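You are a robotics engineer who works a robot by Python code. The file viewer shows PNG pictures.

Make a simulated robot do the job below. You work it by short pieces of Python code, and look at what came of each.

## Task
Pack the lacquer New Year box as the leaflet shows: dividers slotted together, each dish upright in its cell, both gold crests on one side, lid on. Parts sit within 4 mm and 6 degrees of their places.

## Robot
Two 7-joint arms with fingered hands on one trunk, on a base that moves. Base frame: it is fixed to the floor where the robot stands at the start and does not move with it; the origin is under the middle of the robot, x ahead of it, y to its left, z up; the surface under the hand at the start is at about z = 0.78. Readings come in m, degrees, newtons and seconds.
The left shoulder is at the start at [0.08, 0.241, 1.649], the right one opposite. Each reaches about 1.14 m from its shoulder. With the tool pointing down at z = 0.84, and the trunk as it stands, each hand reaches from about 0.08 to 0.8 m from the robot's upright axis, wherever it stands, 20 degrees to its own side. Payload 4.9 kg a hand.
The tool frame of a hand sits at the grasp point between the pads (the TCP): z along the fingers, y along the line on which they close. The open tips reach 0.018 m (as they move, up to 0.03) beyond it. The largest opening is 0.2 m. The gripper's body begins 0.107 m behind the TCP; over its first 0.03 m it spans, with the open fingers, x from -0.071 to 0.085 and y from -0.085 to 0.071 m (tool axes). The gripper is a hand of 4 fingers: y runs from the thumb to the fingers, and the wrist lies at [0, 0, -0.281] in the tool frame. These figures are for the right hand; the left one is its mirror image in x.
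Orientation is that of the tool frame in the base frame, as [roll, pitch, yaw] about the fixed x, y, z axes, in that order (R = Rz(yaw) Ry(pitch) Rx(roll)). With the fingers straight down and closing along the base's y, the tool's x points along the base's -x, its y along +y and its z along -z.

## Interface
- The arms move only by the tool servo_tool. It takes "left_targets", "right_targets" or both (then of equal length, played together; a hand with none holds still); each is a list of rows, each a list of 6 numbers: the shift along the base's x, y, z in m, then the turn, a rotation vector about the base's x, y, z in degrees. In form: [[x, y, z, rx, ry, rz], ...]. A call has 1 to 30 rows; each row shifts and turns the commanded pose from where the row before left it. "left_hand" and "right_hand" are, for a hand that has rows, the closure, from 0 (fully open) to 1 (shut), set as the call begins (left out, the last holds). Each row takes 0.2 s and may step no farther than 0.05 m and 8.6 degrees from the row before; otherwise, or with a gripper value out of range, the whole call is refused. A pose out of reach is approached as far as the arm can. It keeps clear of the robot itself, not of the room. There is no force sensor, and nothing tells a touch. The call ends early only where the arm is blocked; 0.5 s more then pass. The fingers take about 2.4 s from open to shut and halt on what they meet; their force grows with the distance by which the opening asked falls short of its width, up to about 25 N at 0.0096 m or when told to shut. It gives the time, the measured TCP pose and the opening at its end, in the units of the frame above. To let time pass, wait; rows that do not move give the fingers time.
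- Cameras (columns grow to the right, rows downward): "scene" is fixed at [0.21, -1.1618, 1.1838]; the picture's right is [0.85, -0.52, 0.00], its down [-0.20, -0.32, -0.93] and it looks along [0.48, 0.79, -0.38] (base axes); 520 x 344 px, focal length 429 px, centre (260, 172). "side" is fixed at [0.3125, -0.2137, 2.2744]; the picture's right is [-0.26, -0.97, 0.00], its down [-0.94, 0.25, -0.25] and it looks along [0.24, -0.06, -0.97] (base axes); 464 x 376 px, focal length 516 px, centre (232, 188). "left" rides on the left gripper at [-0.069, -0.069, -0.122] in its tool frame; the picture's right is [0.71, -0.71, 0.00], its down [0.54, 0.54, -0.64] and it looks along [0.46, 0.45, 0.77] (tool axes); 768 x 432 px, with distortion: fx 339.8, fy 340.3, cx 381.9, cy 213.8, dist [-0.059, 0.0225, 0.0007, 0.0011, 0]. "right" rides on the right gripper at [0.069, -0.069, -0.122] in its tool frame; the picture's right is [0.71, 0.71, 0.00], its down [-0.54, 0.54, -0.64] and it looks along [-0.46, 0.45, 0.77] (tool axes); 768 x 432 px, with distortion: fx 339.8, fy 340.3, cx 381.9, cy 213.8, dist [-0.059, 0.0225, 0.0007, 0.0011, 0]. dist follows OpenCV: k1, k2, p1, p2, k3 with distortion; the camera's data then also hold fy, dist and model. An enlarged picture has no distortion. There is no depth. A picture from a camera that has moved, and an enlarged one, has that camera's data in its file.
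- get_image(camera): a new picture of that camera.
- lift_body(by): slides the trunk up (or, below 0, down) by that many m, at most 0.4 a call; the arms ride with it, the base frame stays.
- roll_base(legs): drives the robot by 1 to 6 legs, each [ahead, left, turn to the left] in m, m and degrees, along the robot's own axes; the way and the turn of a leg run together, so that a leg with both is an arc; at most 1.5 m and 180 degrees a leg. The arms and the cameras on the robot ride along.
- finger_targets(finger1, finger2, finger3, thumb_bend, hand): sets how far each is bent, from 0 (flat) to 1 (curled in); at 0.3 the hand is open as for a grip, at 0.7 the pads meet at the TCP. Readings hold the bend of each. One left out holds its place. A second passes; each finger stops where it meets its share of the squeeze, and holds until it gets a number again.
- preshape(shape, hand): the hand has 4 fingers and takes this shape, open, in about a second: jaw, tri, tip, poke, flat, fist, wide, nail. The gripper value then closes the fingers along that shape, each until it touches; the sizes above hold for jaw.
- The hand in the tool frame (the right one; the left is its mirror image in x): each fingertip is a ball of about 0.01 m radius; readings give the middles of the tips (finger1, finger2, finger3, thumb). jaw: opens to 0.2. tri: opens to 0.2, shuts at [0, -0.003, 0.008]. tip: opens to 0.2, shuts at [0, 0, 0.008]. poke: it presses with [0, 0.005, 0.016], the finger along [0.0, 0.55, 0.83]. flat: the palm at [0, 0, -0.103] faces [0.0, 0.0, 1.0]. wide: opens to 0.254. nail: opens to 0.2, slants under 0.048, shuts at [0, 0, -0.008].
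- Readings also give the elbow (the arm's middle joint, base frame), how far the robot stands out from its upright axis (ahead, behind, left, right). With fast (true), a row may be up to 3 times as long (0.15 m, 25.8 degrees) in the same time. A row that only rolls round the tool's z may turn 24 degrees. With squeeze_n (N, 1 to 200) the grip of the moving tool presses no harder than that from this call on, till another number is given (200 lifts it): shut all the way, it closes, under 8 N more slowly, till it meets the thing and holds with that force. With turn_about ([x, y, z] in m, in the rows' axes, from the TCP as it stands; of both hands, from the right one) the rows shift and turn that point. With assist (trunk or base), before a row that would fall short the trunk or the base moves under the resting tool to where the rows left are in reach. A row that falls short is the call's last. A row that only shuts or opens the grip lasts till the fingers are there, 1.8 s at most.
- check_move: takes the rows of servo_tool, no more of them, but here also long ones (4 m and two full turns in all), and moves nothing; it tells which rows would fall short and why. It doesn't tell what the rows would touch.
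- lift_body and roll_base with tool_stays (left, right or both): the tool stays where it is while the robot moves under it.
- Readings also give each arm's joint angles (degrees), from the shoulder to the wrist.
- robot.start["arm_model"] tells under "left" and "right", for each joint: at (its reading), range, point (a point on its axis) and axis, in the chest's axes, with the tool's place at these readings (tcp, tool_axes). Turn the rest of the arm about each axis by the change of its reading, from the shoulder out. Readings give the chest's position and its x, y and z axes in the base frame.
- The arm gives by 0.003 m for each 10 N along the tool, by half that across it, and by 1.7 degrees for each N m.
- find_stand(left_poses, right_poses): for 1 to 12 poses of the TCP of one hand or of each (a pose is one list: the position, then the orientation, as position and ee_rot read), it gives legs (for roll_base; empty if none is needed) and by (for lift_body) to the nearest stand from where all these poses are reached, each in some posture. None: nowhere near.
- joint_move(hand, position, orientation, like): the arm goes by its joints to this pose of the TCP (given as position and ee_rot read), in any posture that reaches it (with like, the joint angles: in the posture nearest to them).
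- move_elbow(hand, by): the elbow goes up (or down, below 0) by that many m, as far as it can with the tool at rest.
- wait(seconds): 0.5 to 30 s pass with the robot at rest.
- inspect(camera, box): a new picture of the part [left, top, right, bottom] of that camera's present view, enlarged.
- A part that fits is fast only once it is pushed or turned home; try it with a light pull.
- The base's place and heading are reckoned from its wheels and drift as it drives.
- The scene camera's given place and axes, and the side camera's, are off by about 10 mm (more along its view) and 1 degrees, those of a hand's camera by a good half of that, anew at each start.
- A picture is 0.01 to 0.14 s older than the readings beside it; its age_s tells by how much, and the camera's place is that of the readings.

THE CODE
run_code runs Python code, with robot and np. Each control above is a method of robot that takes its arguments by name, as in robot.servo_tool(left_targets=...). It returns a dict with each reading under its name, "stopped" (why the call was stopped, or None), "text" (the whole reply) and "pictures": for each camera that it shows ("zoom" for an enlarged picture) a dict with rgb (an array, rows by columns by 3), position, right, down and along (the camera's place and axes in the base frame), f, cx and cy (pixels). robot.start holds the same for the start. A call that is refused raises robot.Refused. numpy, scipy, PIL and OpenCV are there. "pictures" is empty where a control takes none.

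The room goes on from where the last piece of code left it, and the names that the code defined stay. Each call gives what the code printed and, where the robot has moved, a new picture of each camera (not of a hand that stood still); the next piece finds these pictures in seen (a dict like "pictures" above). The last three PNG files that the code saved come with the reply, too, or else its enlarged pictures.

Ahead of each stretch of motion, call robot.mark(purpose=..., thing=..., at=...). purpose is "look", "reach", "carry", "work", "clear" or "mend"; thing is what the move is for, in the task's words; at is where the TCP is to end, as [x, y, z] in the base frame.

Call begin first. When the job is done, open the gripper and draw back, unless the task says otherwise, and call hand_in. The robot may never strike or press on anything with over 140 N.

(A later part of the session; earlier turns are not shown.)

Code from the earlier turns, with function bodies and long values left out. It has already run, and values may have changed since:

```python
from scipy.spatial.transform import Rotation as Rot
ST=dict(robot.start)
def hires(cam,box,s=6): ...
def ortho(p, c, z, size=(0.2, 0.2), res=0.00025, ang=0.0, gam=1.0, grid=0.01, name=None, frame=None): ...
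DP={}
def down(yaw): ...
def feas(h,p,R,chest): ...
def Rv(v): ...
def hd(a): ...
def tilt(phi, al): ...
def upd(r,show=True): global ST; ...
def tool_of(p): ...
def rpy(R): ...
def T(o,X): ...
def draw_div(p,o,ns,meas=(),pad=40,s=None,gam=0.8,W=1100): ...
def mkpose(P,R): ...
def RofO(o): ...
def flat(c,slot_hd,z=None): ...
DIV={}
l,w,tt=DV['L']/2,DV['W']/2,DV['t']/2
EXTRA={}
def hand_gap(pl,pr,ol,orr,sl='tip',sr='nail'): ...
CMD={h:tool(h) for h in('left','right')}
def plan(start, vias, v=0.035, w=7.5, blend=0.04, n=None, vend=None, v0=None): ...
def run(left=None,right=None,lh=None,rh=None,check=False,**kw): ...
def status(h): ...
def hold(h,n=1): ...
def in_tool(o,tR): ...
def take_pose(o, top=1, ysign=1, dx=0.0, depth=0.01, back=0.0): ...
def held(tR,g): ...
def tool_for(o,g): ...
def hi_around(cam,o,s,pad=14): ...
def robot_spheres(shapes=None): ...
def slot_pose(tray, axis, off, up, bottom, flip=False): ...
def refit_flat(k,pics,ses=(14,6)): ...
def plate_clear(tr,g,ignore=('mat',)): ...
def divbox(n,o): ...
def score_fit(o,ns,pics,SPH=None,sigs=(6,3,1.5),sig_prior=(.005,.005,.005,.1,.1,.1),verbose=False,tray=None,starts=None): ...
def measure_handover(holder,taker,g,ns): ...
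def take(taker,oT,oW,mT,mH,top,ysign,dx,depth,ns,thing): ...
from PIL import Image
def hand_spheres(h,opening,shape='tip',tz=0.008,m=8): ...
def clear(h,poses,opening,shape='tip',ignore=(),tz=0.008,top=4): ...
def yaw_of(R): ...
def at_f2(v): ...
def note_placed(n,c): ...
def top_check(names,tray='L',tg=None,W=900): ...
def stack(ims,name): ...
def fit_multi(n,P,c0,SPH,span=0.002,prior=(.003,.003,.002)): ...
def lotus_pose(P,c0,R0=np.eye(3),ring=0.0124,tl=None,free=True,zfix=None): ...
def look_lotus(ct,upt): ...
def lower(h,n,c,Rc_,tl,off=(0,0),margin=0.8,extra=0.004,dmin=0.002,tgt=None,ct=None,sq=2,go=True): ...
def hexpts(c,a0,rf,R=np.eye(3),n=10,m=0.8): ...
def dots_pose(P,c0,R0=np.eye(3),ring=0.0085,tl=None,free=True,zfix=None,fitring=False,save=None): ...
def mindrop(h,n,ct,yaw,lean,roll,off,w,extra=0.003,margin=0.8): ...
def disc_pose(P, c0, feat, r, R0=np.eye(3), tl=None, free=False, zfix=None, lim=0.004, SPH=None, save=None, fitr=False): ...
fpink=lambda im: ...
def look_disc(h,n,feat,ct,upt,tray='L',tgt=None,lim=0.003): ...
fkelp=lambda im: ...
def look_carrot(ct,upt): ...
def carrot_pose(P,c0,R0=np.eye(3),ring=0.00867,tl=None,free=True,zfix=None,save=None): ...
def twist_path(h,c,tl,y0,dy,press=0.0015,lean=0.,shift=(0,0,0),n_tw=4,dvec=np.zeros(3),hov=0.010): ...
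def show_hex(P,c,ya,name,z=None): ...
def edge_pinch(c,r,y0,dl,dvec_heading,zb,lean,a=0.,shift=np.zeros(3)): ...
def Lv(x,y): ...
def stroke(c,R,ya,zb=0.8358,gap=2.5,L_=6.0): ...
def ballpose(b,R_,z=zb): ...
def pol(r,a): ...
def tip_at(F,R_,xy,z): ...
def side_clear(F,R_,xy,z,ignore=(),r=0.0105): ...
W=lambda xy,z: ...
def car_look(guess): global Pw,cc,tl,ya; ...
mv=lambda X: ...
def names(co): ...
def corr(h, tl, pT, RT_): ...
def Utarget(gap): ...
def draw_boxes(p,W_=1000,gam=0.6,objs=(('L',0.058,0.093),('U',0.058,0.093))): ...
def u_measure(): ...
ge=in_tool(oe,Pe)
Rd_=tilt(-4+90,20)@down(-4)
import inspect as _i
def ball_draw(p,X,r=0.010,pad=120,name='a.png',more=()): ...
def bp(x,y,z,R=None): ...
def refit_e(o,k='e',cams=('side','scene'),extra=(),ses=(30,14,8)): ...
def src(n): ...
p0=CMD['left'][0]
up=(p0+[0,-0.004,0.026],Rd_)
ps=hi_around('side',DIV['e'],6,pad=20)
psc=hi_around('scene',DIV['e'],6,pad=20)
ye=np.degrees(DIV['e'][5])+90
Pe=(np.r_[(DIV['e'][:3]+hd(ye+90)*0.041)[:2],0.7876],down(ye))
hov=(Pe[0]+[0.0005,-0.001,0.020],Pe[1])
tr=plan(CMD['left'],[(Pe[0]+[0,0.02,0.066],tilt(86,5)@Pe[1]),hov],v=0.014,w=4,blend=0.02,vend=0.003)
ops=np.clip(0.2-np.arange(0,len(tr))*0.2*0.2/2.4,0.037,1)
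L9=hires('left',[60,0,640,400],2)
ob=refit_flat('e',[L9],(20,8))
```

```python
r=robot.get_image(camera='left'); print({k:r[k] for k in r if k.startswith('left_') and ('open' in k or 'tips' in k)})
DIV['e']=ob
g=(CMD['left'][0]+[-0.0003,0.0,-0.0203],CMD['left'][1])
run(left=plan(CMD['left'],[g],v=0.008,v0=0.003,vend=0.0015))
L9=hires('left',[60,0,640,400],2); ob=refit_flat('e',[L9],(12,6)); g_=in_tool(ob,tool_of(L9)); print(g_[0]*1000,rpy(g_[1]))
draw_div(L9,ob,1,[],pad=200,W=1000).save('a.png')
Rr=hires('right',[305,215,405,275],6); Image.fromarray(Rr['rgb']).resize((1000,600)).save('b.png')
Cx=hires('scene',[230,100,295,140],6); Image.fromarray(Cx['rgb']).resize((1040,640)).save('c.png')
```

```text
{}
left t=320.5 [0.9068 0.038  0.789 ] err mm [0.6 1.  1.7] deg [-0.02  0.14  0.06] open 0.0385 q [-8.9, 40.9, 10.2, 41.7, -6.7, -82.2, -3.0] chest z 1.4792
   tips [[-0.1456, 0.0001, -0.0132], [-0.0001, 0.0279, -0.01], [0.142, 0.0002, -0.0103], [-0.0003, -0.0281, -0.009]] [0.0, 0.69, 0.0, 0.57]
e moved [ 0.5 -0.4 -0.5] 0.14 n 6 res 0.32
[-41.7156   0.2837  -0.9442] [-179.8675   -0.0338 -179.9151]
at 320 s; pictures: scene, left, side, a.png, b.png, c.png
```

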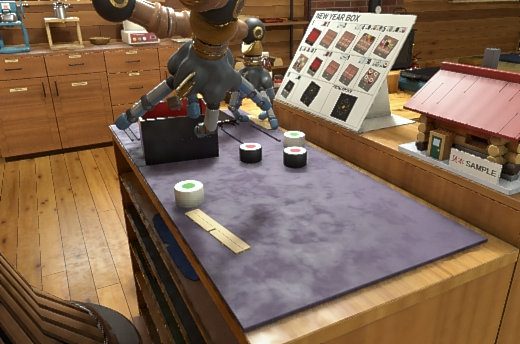

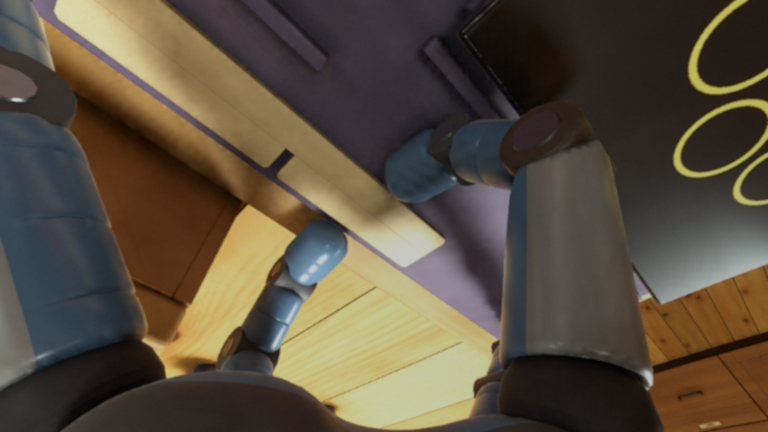

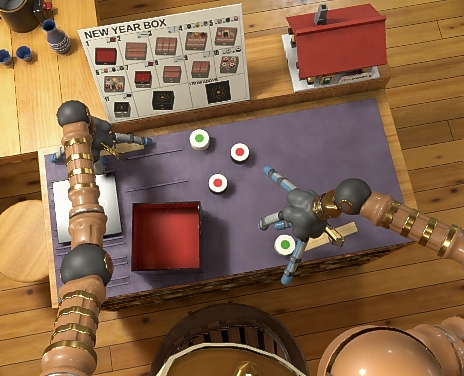

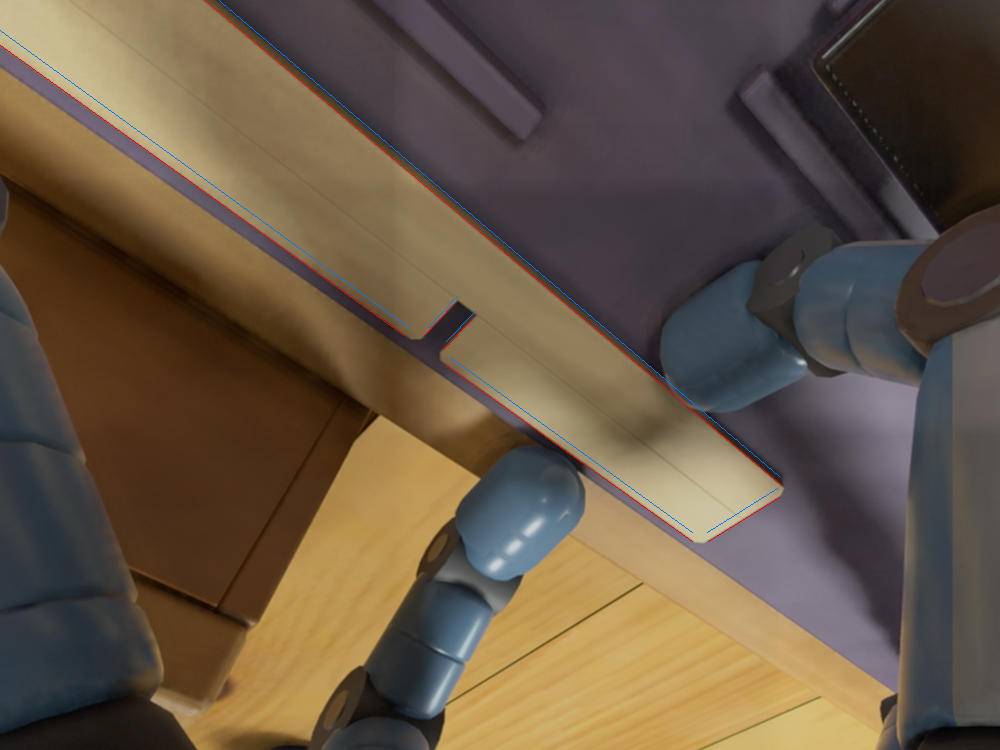

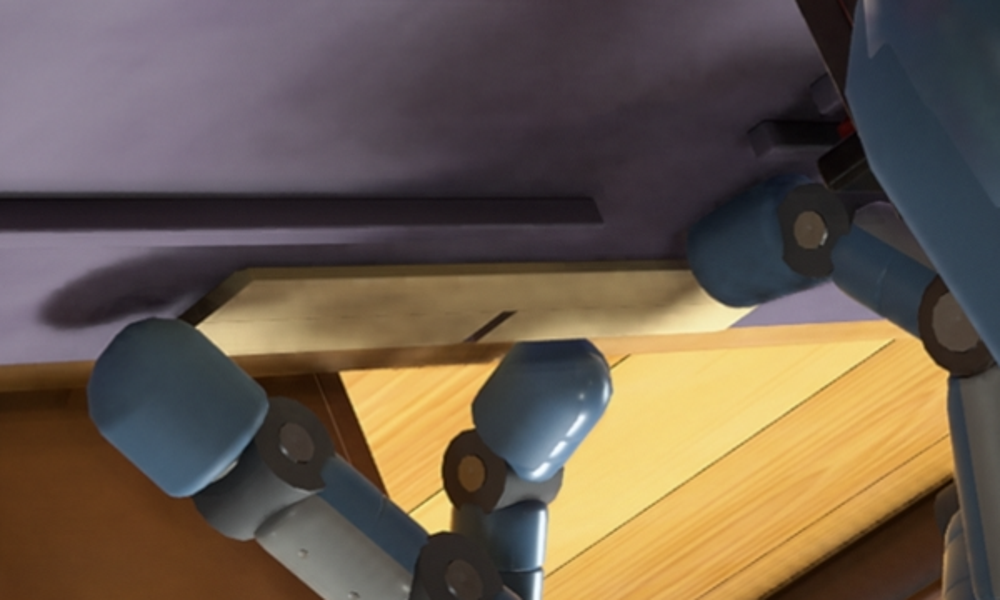

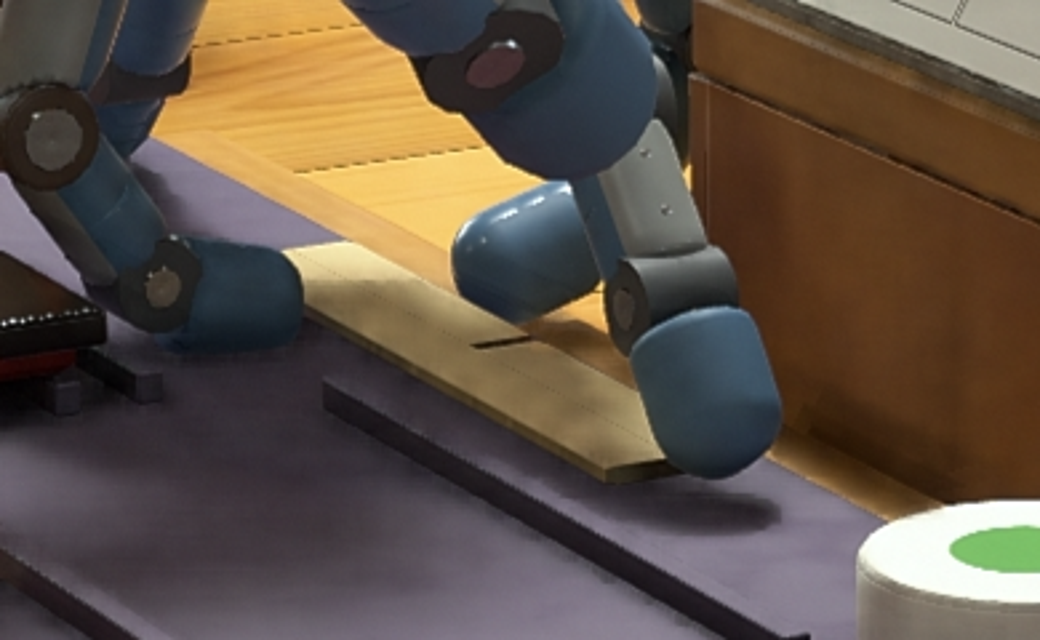

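```python
run(left=hold('left'),lh=1.0,squeeze_n=5)
p0,R0c=CMD['left']; run(left=[(p0+[0,0,z],R0c) for z in(0.008,0.016,0.024)])
L9=hires('left',[60,0,768,420],2); SPH=robot_spheres()
g1=(g_[0]*[1,1,0]+[0,0,0.004],g_[1]); o0=held(tool_of(L9),g1); Cx=hi_around('scene',o0,6,25); Cx['blur']=0.6
o1=score_fit(o0,1,[L9,Cx],SPH,(10,5,2),(.003,.003,.003,.08,.08,.06),starts=[np.zeros(6),np.r_[0,0,-.003,0.06,0,0],np.r_[0,0,.003,-0.06,0,0]],verbose=True); gE=in_tool(o1,tool_of(L9)); print(gE[0]*1000,rpy(gE[1]))
draw_div(L9,o1,1,[],pad=100,W=900).save('a.png'); draw_div(Cx,o1,1,[],pad=100,W=900).save('b.png')
```

```text
left t=321.2 [0.9059 0.0378 0.79  ] err mm [-0.3  0.9  2.7] deg [ 0.04 -0.04  0.04] open 0.026 q [-8.8, 40.9, 10.2, 41.9, -6.7, -82.2, -3.1] chest z 1.4792
   tips [[-0.1456, 0.0001, -0.0132], [-0.0002, 0.0218, -0.0085], [0.146, -0.0004, -0.0133], [0.0, -0.0221, -0.0083]] [0.0, 0.71, 0.0, 0.6]
left t=322.3 [0.9067 0.0375 0.811 ] err mm [ 0.5  0.6 -0.3] deg [0.   0.11 0.  ] open 0.0245 q [-9.3, 39.8, 10.2, 46.9, -6.5, -86.1, -3.3] chest z 1.4804
   tips [[-0.1263, 0.0006, 0.0017], [0.0, 0.0204, -0.0074], [0.126, -0.0001, 0.0007], [0.0001, -0.0204, -0.0089]] [0.19, 0.71, 0.19, 0.6]
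-159.2 [-0.3  1.2 -4.3] [ 0.4  2.7 -1.7]
-158.3 [-0.4  0.5 -3.2] [ 0.7  2.  -2.2]
-157.8 [-0.5  0.4 -3.1] [ 0.7  1.7 -2.4]
[-41.4448   1.5177   8.2912] [-179.4868   -2.746  -178.194 ]
at 322 s; pictures: scene, left, side, a.png, b.png
```

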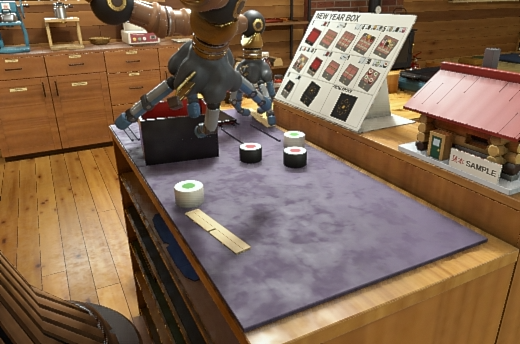

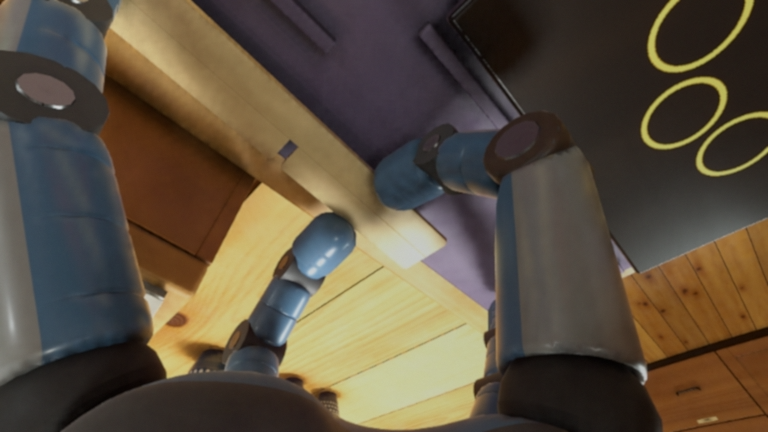

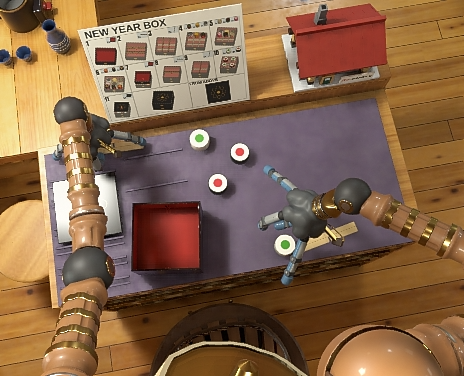

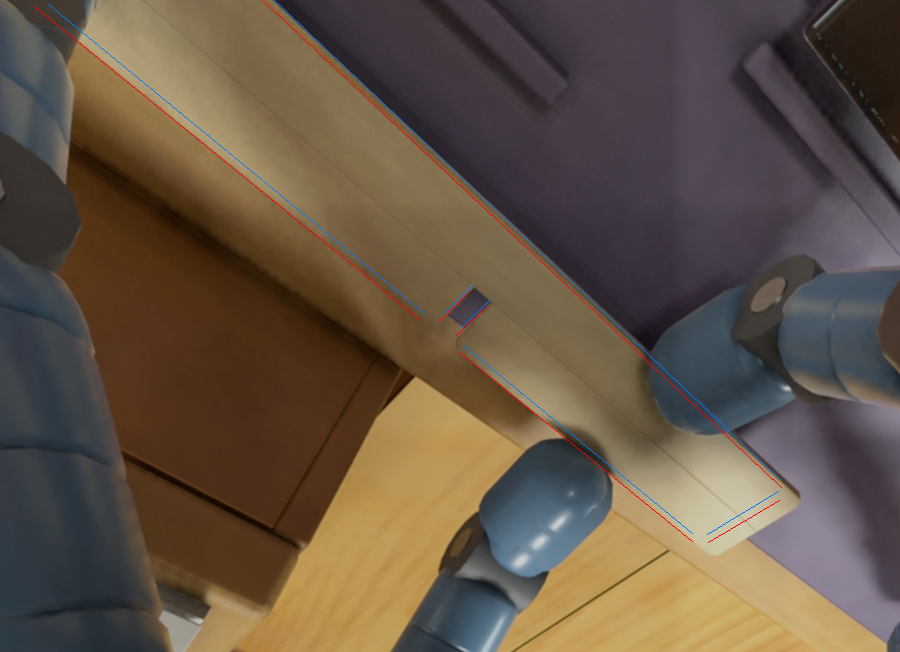

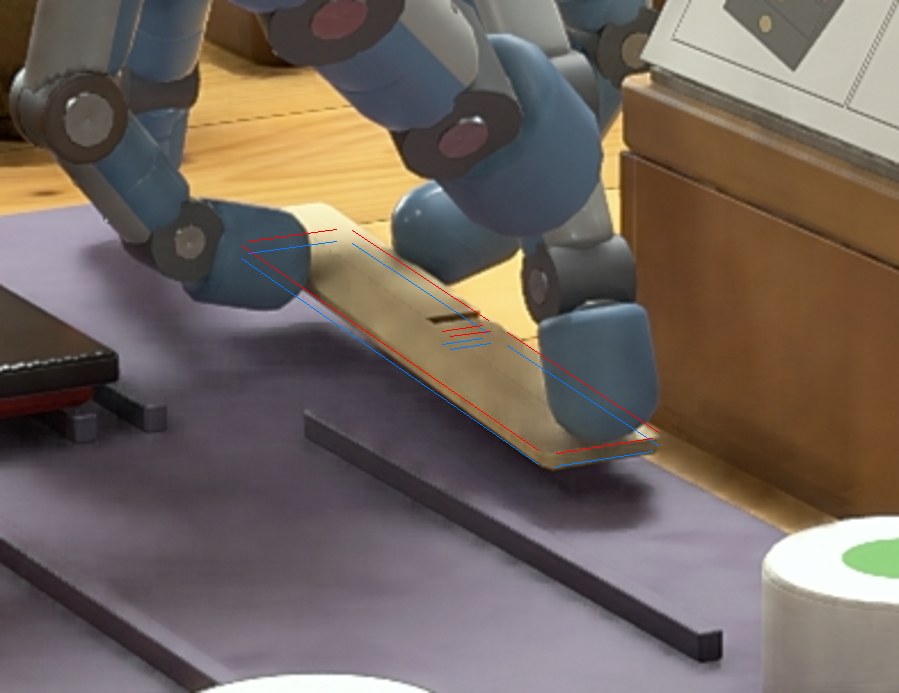

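```python
res=[]
for pit,z in ((4,0.004),(6,0.006),(8,0.007)):
    g1=(np.array([-0.0415,0.0005,z]),Rv([0,pit,0])@g_[1]); o0=held(tool_of(L9),g1)
    o1=score_fit(o0,1,[L9,Cx],SPH,(8,4,2),(.002,.002,.002,.05,.05,.04),starts=[np.zeros(6)],verbose=True); gg=in_tool(o1,tool_of(L9)); print(gg[0]*1000,rpy(gg[1]),T(o1,[[l,0,0],[-l,0,0]])[:,2]); res.append(o1)
draw_div(L9,res[1],1,[],pad=100,W=900).save('a.png'); draw_div(Cx,res[1],1,[],pad=100,W=900).save('b.png')
```

```text
-188.5 [ 0.2 -1.  -1.1] [-1.3  1.2 -0.1]
[-41.5942  -0.5339   5.1035] [ 178.7714   -5.1962 -179.8501] [0.7979 0.8138]
-191.4 [-0.  -1.   0.8] [-1.2 -0.8 -0. ]
[-41.5427  -0.4741   5.1931] [ 178.8883   -5.2571 -179.8989] [0.7978 0.8138]
-189.2 [-0.2 -1.   1.8] [-1.2 -2.7 -0. ]
[-41.5424  -0.484    5.1798] [ 178.8888   -5.2895 -179.9255] [0.7977 0.8139]
at 322 s; pictures: a.png, b.png
```

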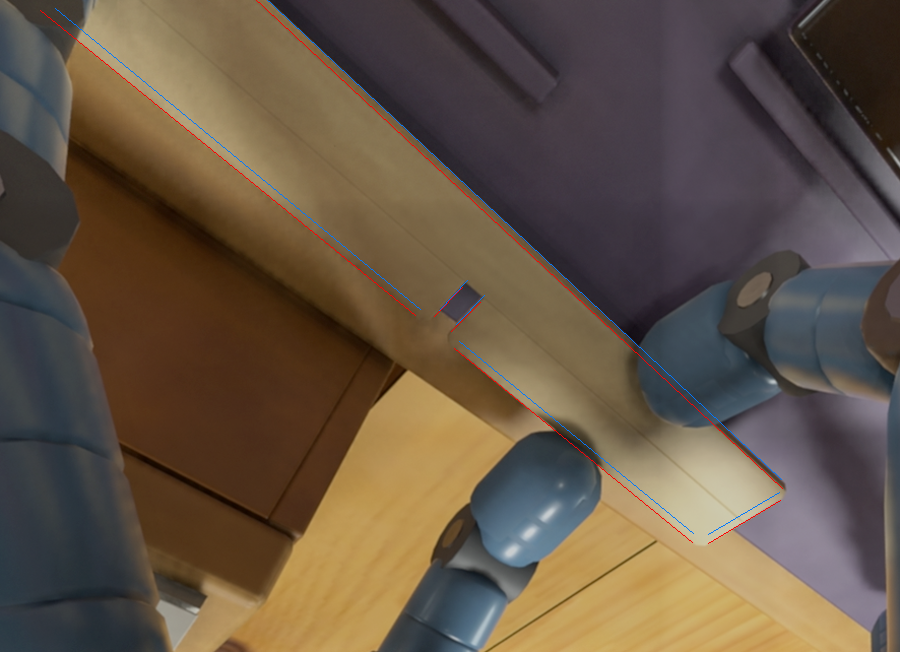

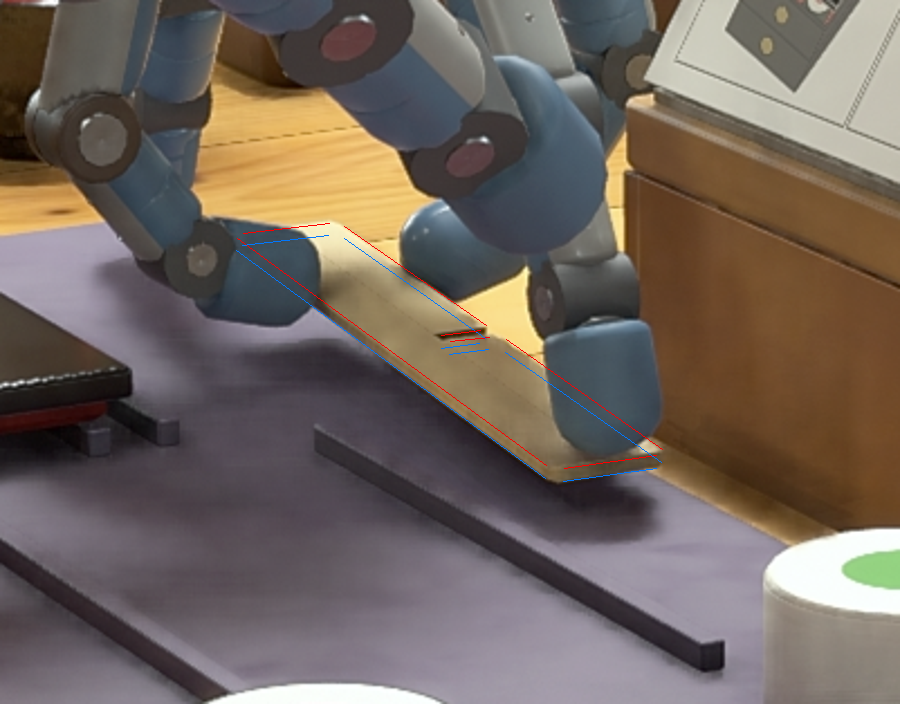

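```python
gE=in_tool(res[1],tool_of(L9)); EXTRA.pop('div_e',None)
robot.mark(purpose='carry',thing='one-slot divider',at=[0.58,-0.33,0.95])
upd(robot.lift_body(by=0.09))
for h in CMD: CMD[h]=(CMD[h][0]+[0,0,0.09],CMD[h][1]); status(h)
H0=(np.array([0.58,-0.33,0.95]),tilt(-97,55)@down(-97)); oh=held(H0,ge); H=tool_for(oh,gE); print(H[0],rpy(H[1]),oh[:3],RofO(oh).round(3))
PT=take_pose(oh,1,-1,0.008,0.009); PB=take_pose(oh,1,-1,0.008,0.009,0.055); print(PT[0],PB[0],CMD['right'][0])
print([hand_gap(H,take_pose(oh,1,-1,0.008,0.009,b),0.024,0.024,'nailin','tip') for b in(0.09,0.055,0.04,0.03,0.02,0.01,0)])
p0,R0c=CMD['left']
def slerp(Ra,Rb,k): return Rot.from_rotvec(Rot.from_matrix(Rb@Ra.T).as_rotvec()*k).as_matrix()@Ra
trL=plan(CMD['left'],[(np.array([0.84,-0.05,0.975]),down(-25)),(np.array([0.70,-0.235,0.995]),tilt(-80,22)@down(-80)),(H[0]+[0.02,0.012,0.012],tilt(-96,48)@down(-96)),H],v=0.03,w=6.5,blend=0.05)
trR=plan(CMD['right'],[PB],v=0.015); trR=[CMD['right']]*(len(trL)-len(trR)+1)+trR; trL=trL+[trL[-1]]
print(len(trL),clear('left',trL,0.024,'nailin'),plate_clear(trL,gE),clear('right',trR,0.024,'tip'))
print([float(hand_gap(a,b,0.024,0.024,'nailin','tip')[0]) for a,b in zip(trL,trR)])
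r=run(left=trL,right=trR,check=True)
L9=hires('left',[60,0,768,420],2); SPH=robot_spheres(); o0=held(tool_of(L9),gE); draw_div(L9,o0,1,[],pad=100,W=900).save('a.png')
```

```text
left t=324.0 [0.9068 0.0383 0.9   ] err mm [ 0.6  1.4 -1.3] deg [0.03 0.2  0.05] open 0.0245 q [-9.6, 39.8, 11.2, 46.8, -7.1, -86.0, -3.6] chest z 1.5681
   tips [[-0.1212, -0.0005, 0.0026], [0.0, 0.0204, -0.0074], [0.1201, 0.0, 0.0038], [0.0001, -0.0204, -0.0089]] [0.22, 0.71, 0.23, 0.6]
right t=324.0 [ 0.5258 -0.3829  1.0383] err mm [ 1.5 -1.1  1.9] deg [ 0.08 -0.11 -0.13] open 0.0262 q [93.1, 69.2, -125.0, 125.8, 79.0, -51.3, -51.4] chest z 1.5681
   tips [[0.1465, -0.0001, -0.0135], [-0.0001, 0.0218, 0.007], [-0.1456, 0.0005, -0.0128], [0.0, -0.0224, 0.0077]] [0.0, 0.66, 0.0, 0.65]
[ 0.5811 -0.3277  0.9522] [123.7795   3.0124 -11.3116] [ 0.5395 -0.3235  0.9511] [[-0.993 -0.07   0.1  ]
 [ 0.122 -0.569  0.813]
 [ 0.     0.819  0.574]]
[ 0.5306 -0.3305  0.9626] [ 0.5267 -0.3618  1.0077] [ 0.5243 -0.3817  1.0363]
[(np.float64(42.8), 'f1', 'f1'), (np.float64(29.5), 'f1', 'f1'), (np.float64(27.7), 'f1', 'f1'), (np.float64(28.1), 'f1', 'f1'), (np.float64(25.8), 'f0', 'f2'), (np.float64(17.3), 'f0', 'f2'), (np.float64(9.6), 'f0', 'f2')]
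23 [('U', 33.6, 'f3', 21), ('leaflet', 38.1, 'f1', 0), ('ledge', 58.0, 'f1', 0), ('L', 76.4, 'f3', 21)] (np.float64(0.0587), 'ledge', 0) [('G1', 156.1, 'f3', 22), ('U', 175.7, 'f1', 22), ('mat', 189.7, 'f3', 22), ('R1', 199.3, 'f2', 22)]
[370.7, 354.9, 327.3, 297.7, 268.4, 240.6, 218.2, 199.7, 184.1, 171.7, 162.5, 144.3, 126.1, 108.8, 93.4, 81.7, 73.3, 71.2, 57.0, 44.9, 36.1, 30.8, 29.5]
every row is in reach
left fingertips at the last pose, as now bent (base frame): [[0.463, -0.305, 0.956], [0.582, -0.331, 0.973], [0.7, -0.353, 0.942], [0.585, -0.307, 0.938]]
right fingertips at the last pose, as now bent (base frame): [[0.383, -0.352, 1.02], [0.531, -0.341, 1.017], [0.672, -0.388, 1.02], [0.527, -0.376, 0.99]]
at 324 s; pictures: scene, right, left, side, a.png
```

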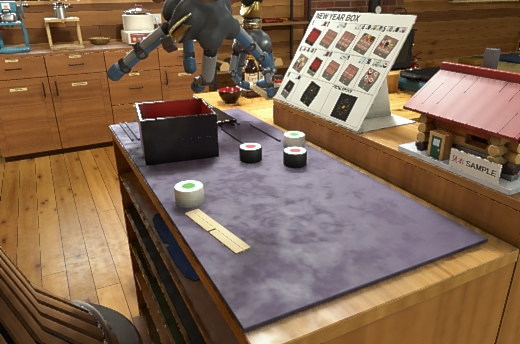

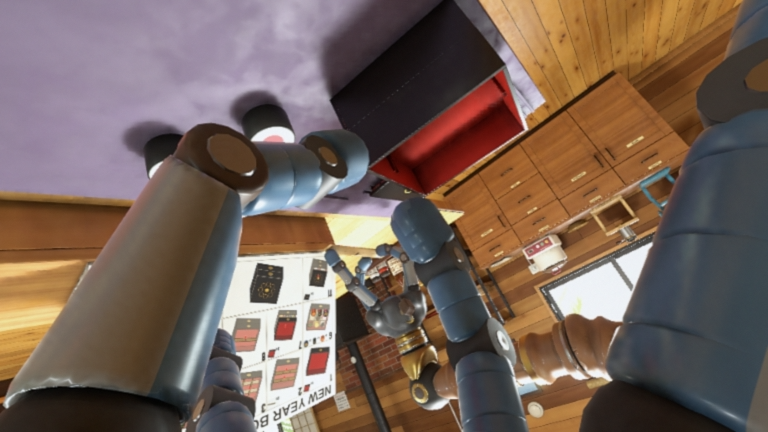

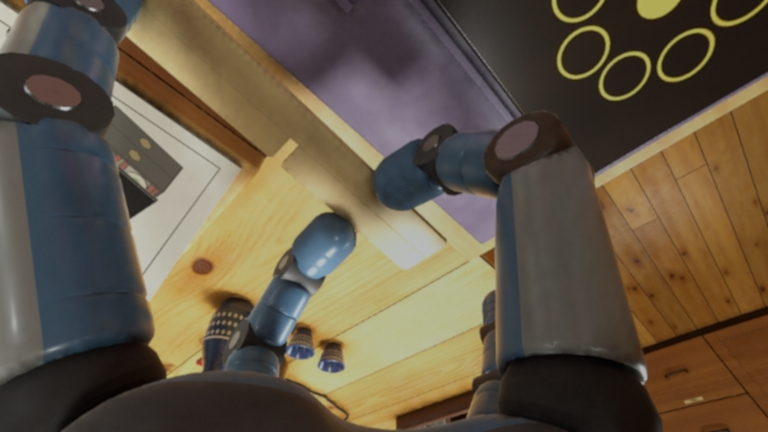

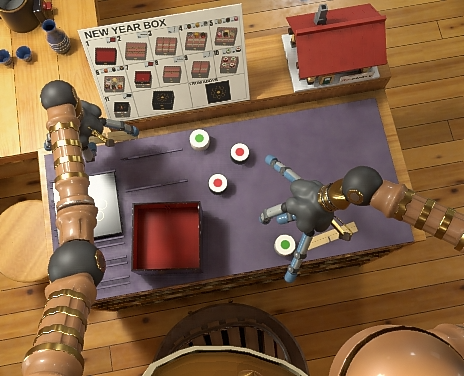

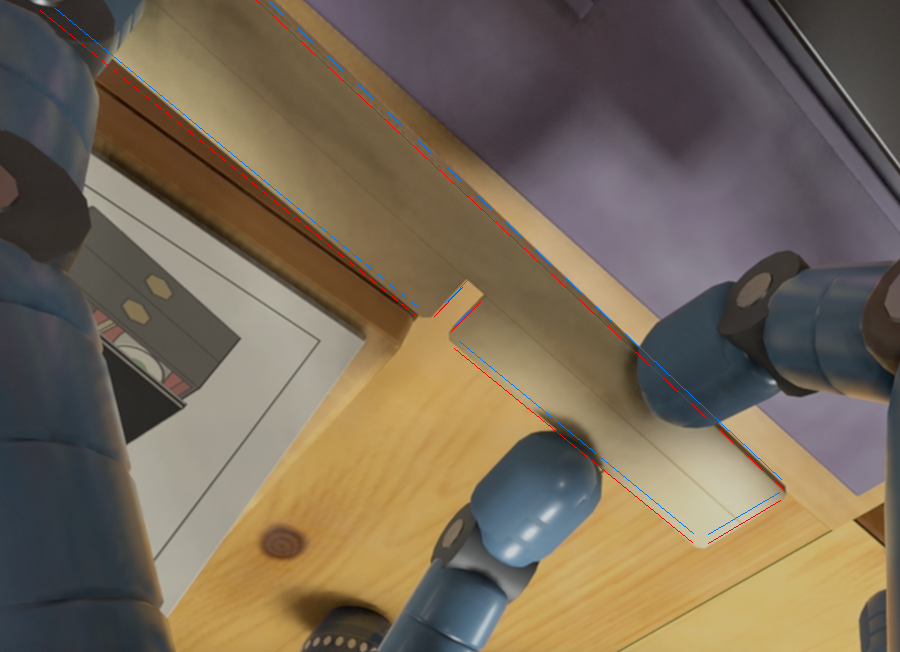

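```python
run(left=trL,right=trR)
oH,oW,oT,mH,mT=measure_handover('left','right',gE,1)
```

```text
left t=328.9 [ 0.5819 -0.3275  0.9516] err mm [ 0.7  0.1 -0.6] deg [-0.21  0.15 -0.  ] open 0.0245 q [-23.2, 5.0, -0.4, 88.0, 55.8, -83.0, -78.3] chest z 1.5686
   tips [[-0.1212, -0.0005, 0.0026], [0.0, 0.0204, -0.0074], [0.1201, 0.0, 0.0038], [0.0001, -0.0204, -0.0089]] [0.22, 0.71, 0.23, 0.6]
right t=328.9 [ 0.5279 -0.3617  1.0085] err mm [1.2 0.1 0.8] deg [ 0.08 -0.2  -0.2 ] open 0.0262 q [91.1, 66.0, -127.0, 123.3, 75.3, -50.2, -49.9] chest z 1.5686
   tips [[0.1465, -0.0001, -0.0135], [-0.0001, 0.0218, 0.007], [-0.1456, 0.0005, -0.0128], [0.0, -0.0224, 0.0077]] [0.0, 0.66, 0.0, 0.65]
prior [ 0.5402 -0.3233  0.9506] [ 1.34 -1.66  0.13]
holder [ 0.5397 -0.3239  0.9499] [0. 0. 0.]
fixed [ 0.5391 -0.3224  0.9499] [2.04 0.54 0.12]
taker [ 0.54   -0.3232  0.9489] [1.87 0.54 0.08]
(array([-0.0419, -0.0007,  0.0062]), array([[-0.9927,  0.0003, -0.1205],
       [-0.0049,  0.9991,  0.0426],
       [ 0.1204,  0.0428, -0.9918]]))
at 329 s; pictures: scene, right, left, side, z1.png, z2.png
```

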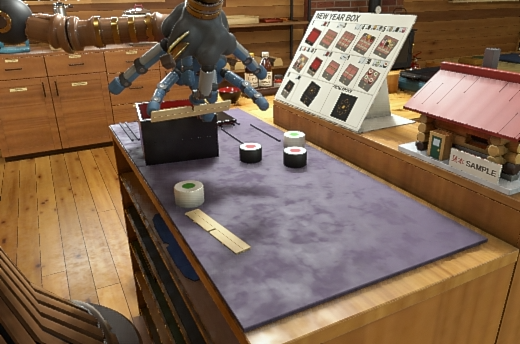

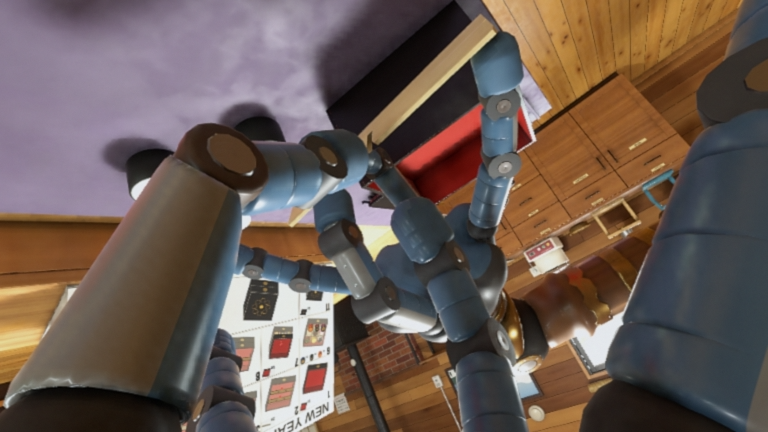

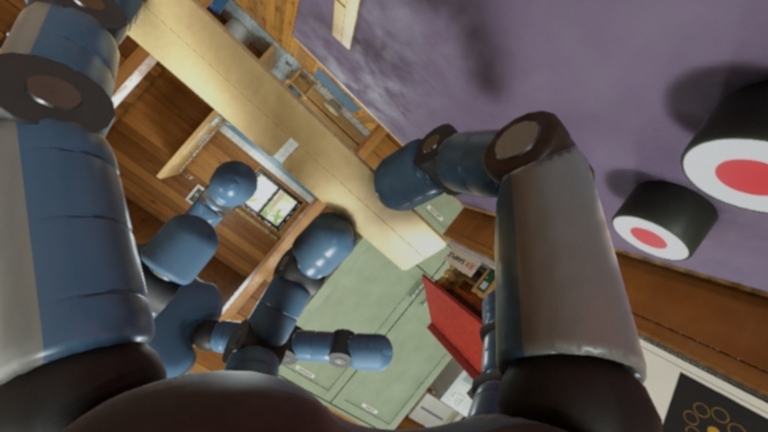

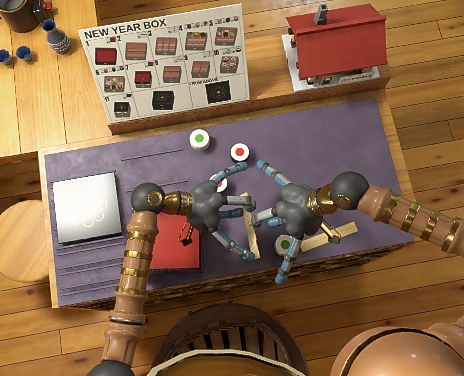

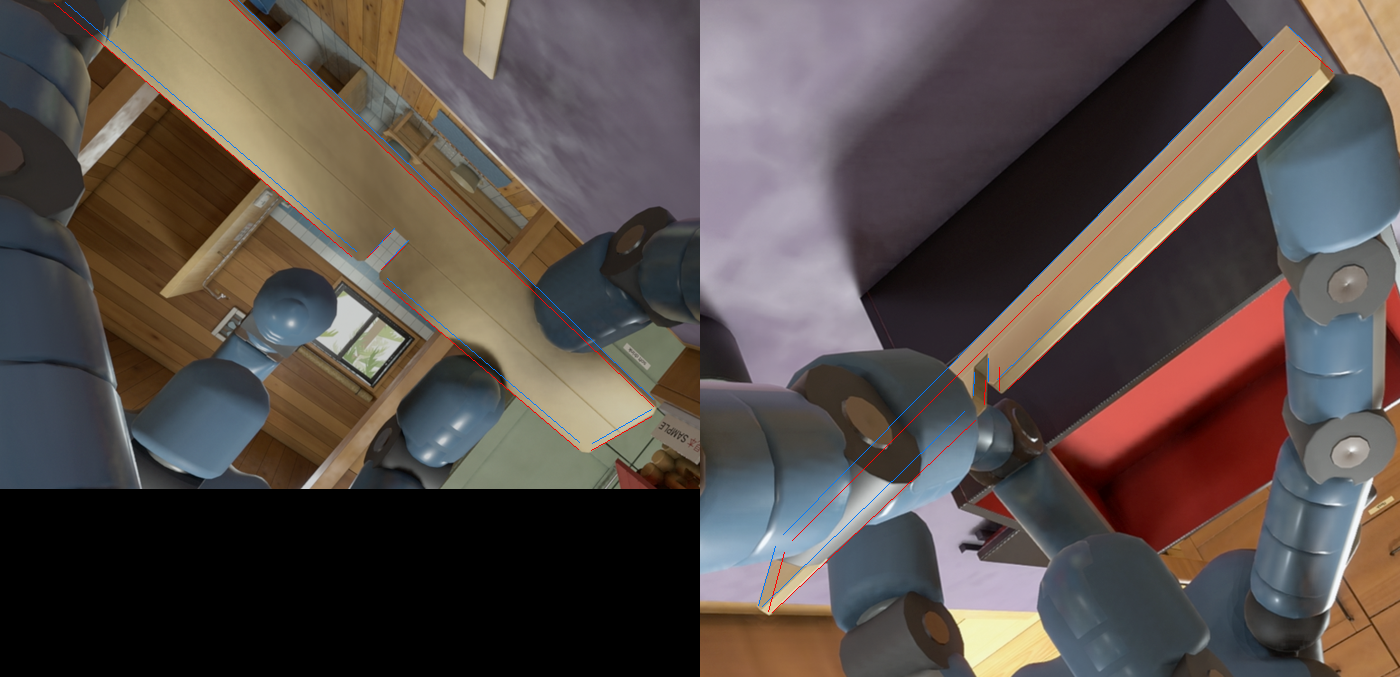

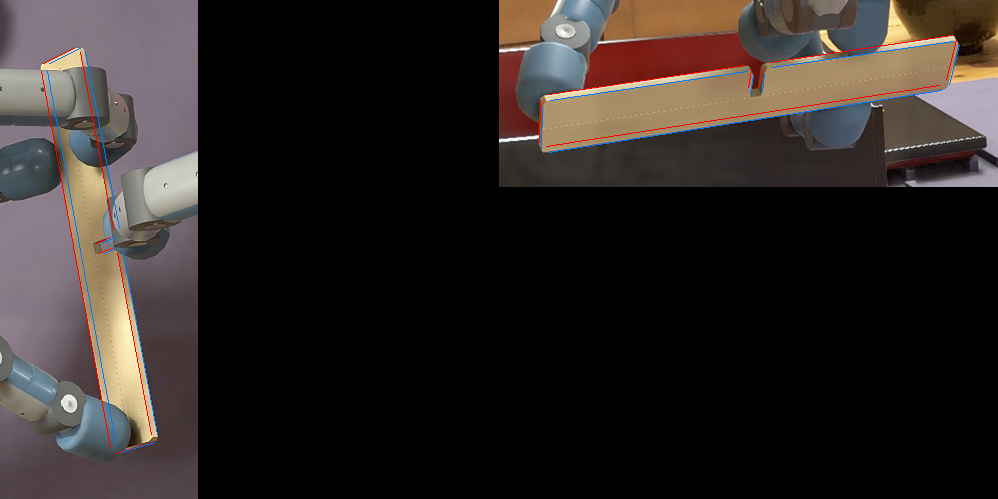

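```python
g,o3=take('right',oT,oW,mT,mH,1,-1,0.008,0.009,1,'one-slot divider')
```

```text
right t=330.2 [ 0.5315 -0.33    0.9609] err mm [1.6 0.4 1.3] deg [ 0.17 -0.07 -0.1 ] open 0.0262 q [87.5, 61.4, -129.9, 118.9, 69.5, -48.6, -49.4] chest z 1.5686
   tips [[0.1465, -0.0001, -0.0135], [-0.0001, 0.0218, 0.007], [-0.1456, 0.0005, -0.0128], [0.0, -0.0224, 0.0077]] [0.0, 0.66, 0.0, 0.65]
(array([-0.0079, -0.0002,  0.0135]), array([[ 1.    ,  0.0019, -0.0008],
       [ 0.0009, -0.0126,  0.9999],
       [ 0.0019, -0.9999, -0.0126]]))
right t=331.9 [ 0.5313 -0.3297  0.9607] err mm [1.4 0.7 1.2] deg [ 0.15 -0.1  -0.1 ] open 0.0011 q [87.5, 61.3, -129.9, 118.9, 69.4, -48.6, -49.3] chest z 1.5686
   tips [[0.1343, -0.0002, -0.0042], [-0.0004, 0.0081, 0.0075], [-0.134, 0.0005, -0.0041], [-0.0005, -0.0085, 0.0073]] [0.13, 0.71, 0.13, 0.7]
(array([-0.0079, -0.0011,  0.0124]), array([[ 0.9999, -0.0117,  0.0106],
       [-0.0103,  0.0207,  0.9997],
       [-0.0119, -0.9997,  0.0206]]))
at 332 s; pictures: scene, right, side, z1.png
```

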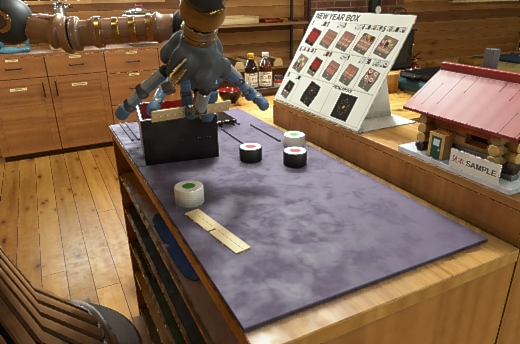

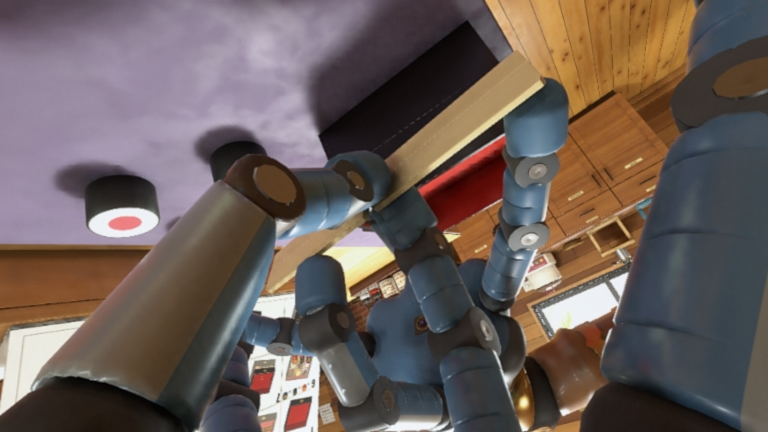

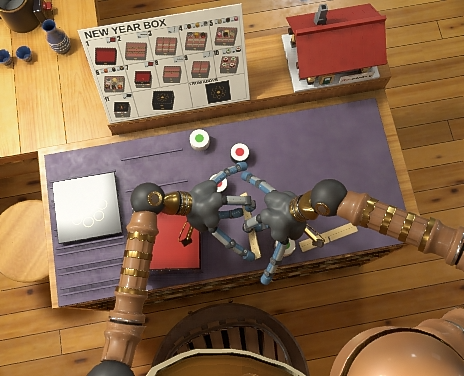

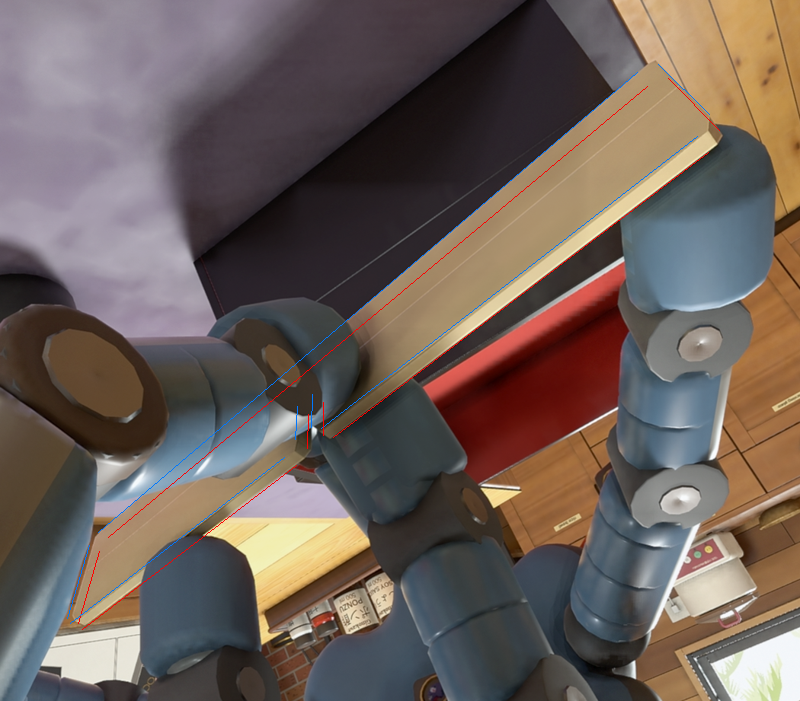

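```python
gR=g
def tgte(b): 
    for fl in (False,True):
        o=slot_pose('U','y',0.,True,b,fl)
        if abs(yaw_of(tool_for(o,gR)[1])-76)<20: return o
PI=tool_for(tgte(0.008),gR); print(PI[0],rpy(PI[1]),yaw_of(PI[1]))
print(clear('right',[tool_for(tgte(-0.053),gR)],0.003,'tip'),clear('right',[tool_for(tgte(-0.053),gR)],0.003,'tipin'),clear('right',[tool_for(tgte(-0.053),gR)],0.022,'tip'))
of=DIV['f']; yf=np.degrees(of[5])-90; print(yf,DP['G1'])
for off in (-0.06,-0.055,-0.05,-0.045,-0.041,-0.03,0.0,0.03,0.041,0.05):
    out=[]
    for dy,ln in ((0,0),(0,3),(0,-3),(0,6)):
        P=(np.r_[(of[:3]+hd(yf+90)*off)[:2],0.7876],tilt(yf+90,ln)@down(yf+dy)); out.append(clear('right',[(P[0]+[0,0,z],P[1]) for z in(0,0.02,0.05)],0.04,'nail',ignore=('mat','div_f'),top=1)[0][:3])
    print(off,out)
Sx=hires('side',[265,205,375,275],6); ortho(Sx,(0.48,-0.52),0.79,size=(0.34,0.16),res=0.0003,name='a.png')
```

```text
[ 0.573  -0.0983  0.939 ] [178.8145   0.6697 165.774 ] 75.78789648291834
[('U', 8.3, 'f3', 0), ('roe', 30.1, 'f3', 0), ('kelp', 36.1, 'f1', 0), ('yellow', 38.6, 'f3', 0)] [('U', -3.4, 'f2', 0), ('L', 21.6, 'f2', 0), ('roe', 30.1, 'f3', 0), ('kelp', 36.1, 'f1', 0)] [('U', 8.1, 'f3', 0), ('roe', 29.9, 'f3', 0), ('kelp', 31.3, 'f1', 0), ('yellow', 33.9, 'f3', 0)]
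5.366163802551284 [ 0.4819 -0.4136  0.824 ]
-0.06 [('G1', 13.4, 'f0'), ('G1', 14.1, 'f0'), ('G1', 13.1, 'f0'), ('G1', 15.1, 'f0')]
-0.055 [('G1', 8.8, 'f0'), ('G1', 9.5, 'f0'), ('G1', 8.5, 'f0'), ('G1', 10.5, 'f0')]
-0.05 [('G1', 4.3, 'f0'), ('G1', 4.9, 'f0'), ('G1', 4.0, 'f0'), ('G1', 5.9, 'f0')]
-0.045 [('G1', -0.1, 'f0'), ('G1', 0.5, 'f0'), ('G1', -0.4, 'f0'), ('G1', 1.5, 'f0')]
-0.041 [('G1', -3.5, 'f0'), ('G1', -2.9, 'f0'), ('G1', -3.8, 'f0'), ('G1', -2.0, 'f0')]
-0.03 [('G1', -12.1, 'f0'), ('G1', -11.6, 'f0'), ('G1', -12.3, 'f0'), ('G1', -10.8, 'f0')]
0.0 [('G1', -20.5, 'f0'), ('G1', -20.3, 'f0'), ('G1', -20.5, 'f0'), ('G1', -19.2, 'f0')]
0.03 [('G1', -11.2, 'f0'), ('G1', -8.9, 'f0'), ('G1', -13.2, 'f0'), ('G1', -7.0, 'f0')]
0.041 [('G1', -5.7, 'f0'), ('G1', -3.1, 'f0'), ('G1', -7.9, 'f0'), ('G1', -0.1, 'f0')]
0.05 [('G1', 0.1, 'f0'), ('G1', 2.4, 'f0'), ('G1', -2.1, 'f0'), ('G1', 5.1, 'f0')]
at 332 s; pictures: a.png
```

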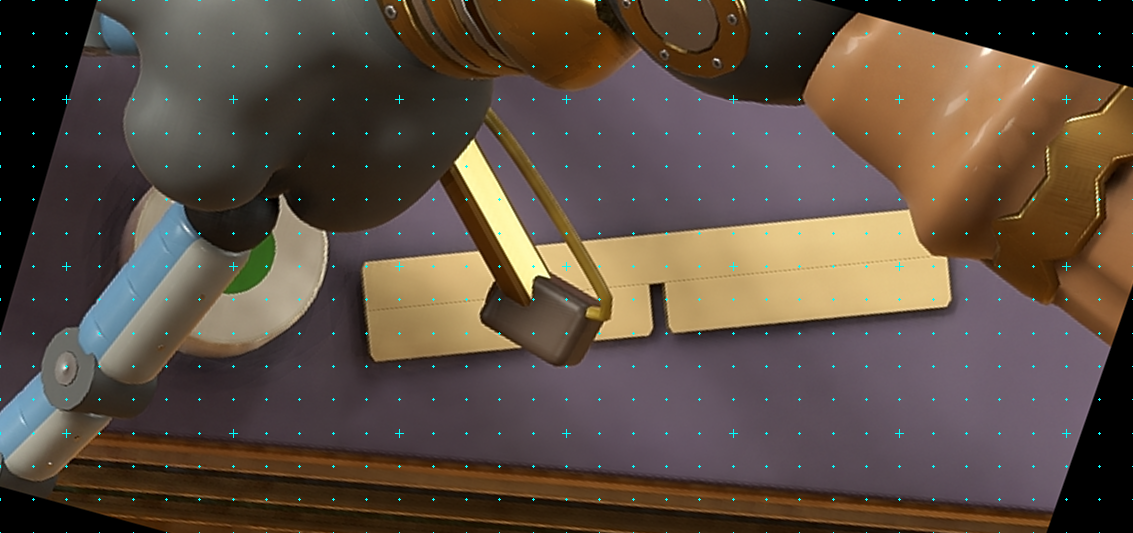

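```python
Pf=(np.r_[(of[:3]+hd(yf+90)*-0.05)[:2],0.7876],down(yf)); gf0=in_tool(of,Pf); gF=(np.array([0.05,0,0.0065]),Rv([0,-6,0])@gf0[1]); print(gf0,gF)
chest=np.array(ST['chest position'])
for phi in (56,66,76,86,97):
  for c in ((0.56,-0.34,0.96),):
    oh=mkpose(c,tilt(phi,55)@RofO(flat([0,0],phi+180)))
    PR=tool_for(oh,gF)
    for dx in (-0.016,0.016):
      for ys in (1,):
        PL=take_pose(oh,-1,ys,dx,0.009); PLb=take_pose(oh,-1,ys,dx,0.009,0.055)
        print(phi,dx,'dist',round(float((PL[0]-PR[0])@PR[1][:,0]),3),round(yaw_of(PL[1])),hand_gap(PL,PR,0.024,0.025,'tip','nailin'),hand_gap(PL,PR,0.0,0.025,'tipin','nailin'),hand_gap(PL,PR,0.0,0.042,'tipin','nail'),'R',feas('right',*PR,chest)[:1],'L',feas('left',*PLb,chest)[:1],clear('left',[PL,PLb],0.024,'tip',top=1),clear('right',[PR],0.024,'nailin',top=1))
```

```text
(array([ 0.05  ,  0.    , -0.0024]), array([[ 1.    , -0.    ,  0.0008],
       [-0.    , -1.    , -0.    ],
       [ 0.0008,  0.    , -1.    ]])) (array([0.05  , 0.    , 0.0065]), array([[ 0.9944, -0.    ,  0.1053],
       [-0.    , -1.    , -0.    ],
       [ 0.1053,  0.    , -0.9944]]))
56 -0.016 dist 0.034 56 (np.float64(1.3), 'f2', 'f2') (np.float64(9.8), 'f2', 'f2') (np.float64(6.7), 'f0', 'f0') R (np.float64(23.832013079720426),) L (np.float64(14.88025406626121),) [('U', 86.0, 'f1', 0)] [('G1', 107.6, 'f3', 0)]
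56 0.016 dist 0.066 56 (np.float64(16.5), 'f3', 'f0') (np.float64(12.6), 'f2', 'f1') (np.float64(8.8), 'f2', 'f1') R (np.float64(23.832013079720426),) L (np.float64(11.302386202844243),) [('U', 78.6, 'f1', 0)] [('G1', 107.6, 'f3', 0)]
66 -0.016 dist 0.034 66 (np.float64(1.3), 'f2', 'f2') (np.float64(9.8), 'f2', 'f2') (np.float64(6.7), 'f0', 'f0') R (np.float64(13.97190883611042),) L (np.float64(14.552381470557046),) [('U', 81.5, 'f1', 0)] [('G1', 115.7, 'f3', 0)]
66 0.016 dist 0.066 66 (np.float64(16.5), 'f3', 'f0') (np.float64(12.6), 'f2', 'f1') (np.float64(8.8), 'f2', 'f1') R (np.float64(13.97190883611042),) L (np.float64(12.39081578062287),) [('U', 77.8, 'f1', 0)] [('G1', 115.7, 'f3', 0)]
76 -0.016 dist 0.034 76 (np.float64(1.3), 'f2', 'f2') (np.float64(9.8), 'f2', 'f2') (np.float64(6.7), 'f0', 'f0') R (np.float64(5.76114822301582),) L (np.float64(16.89026651922905),) [('U', 78.8, 'f1', 0)] [('R2', 118.6, 'f2', 0)]
76 0.016 dist 0.066 76 (np.float64(16.5), 'f3', 'f0') (np.float64(12.6), 'f2', 'f1') (np.float64(8.8), 'f2', 'f1') R (np.float64(5.76114822301582),) L (np.float64(16.070095808835372),) [('U', 78.7, 'f1', 0)] [('R2', 118.6, 'f2', 0)]
86 -0.016 dist 0.034 86 (np.float64(1.3), 'f2', 'f2') (np.float64(9.8), 'f2', 'f2') (np.float64(6.7), 'f0', 'f0') R (np.float64(0.5752789467544728),) L (np.float64(20.814047208186402),) [('U', 77.8, 'f1', 0)] [('R2', 119.3, 'f2', 0)]
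86 0.016 dist 0.066 86 (np.float64(16.5), 'f3', 'f0') (np.float64(12.6), 'f2', 'f1') (np.float64(8.8), 'f2', 'f1') R (np.float64(0.5752789467544728),) L (np.float64(20.944924316362126),) [('U', 81.2, 'f1', 0)] [('R2', 119.3, 'f2', 0)]
97 -0.016 dist 0.034 97 (np.float64(1.3), 'f2', 'f2') (np.float64(9.8), 'f2', 'f2') (np.float64(6.7), 'f0', 'f0') R (np.float64(-3.5571251955582905),) L (np.float64(25.829371803011387),) [('U', 78.7, 'f1', 0)] [('R1', 115.4, 'f2', 0)]
97 0.016 dist 0.066 97 (np.float64(16.5), 'f3', 'f0') (np.float64(12.6), 'f2', 'f1') (np.float64(8.8), 'f2', 'f1') R (np.float64(-3.5571251955582905),) L (np.float64(26.423130845275836),) [('U', 86.1, 'f1', 0)] [('R1', 115.4, 'f2', 0)]
at 332 s; pictures: none, as the robot has not moved
```

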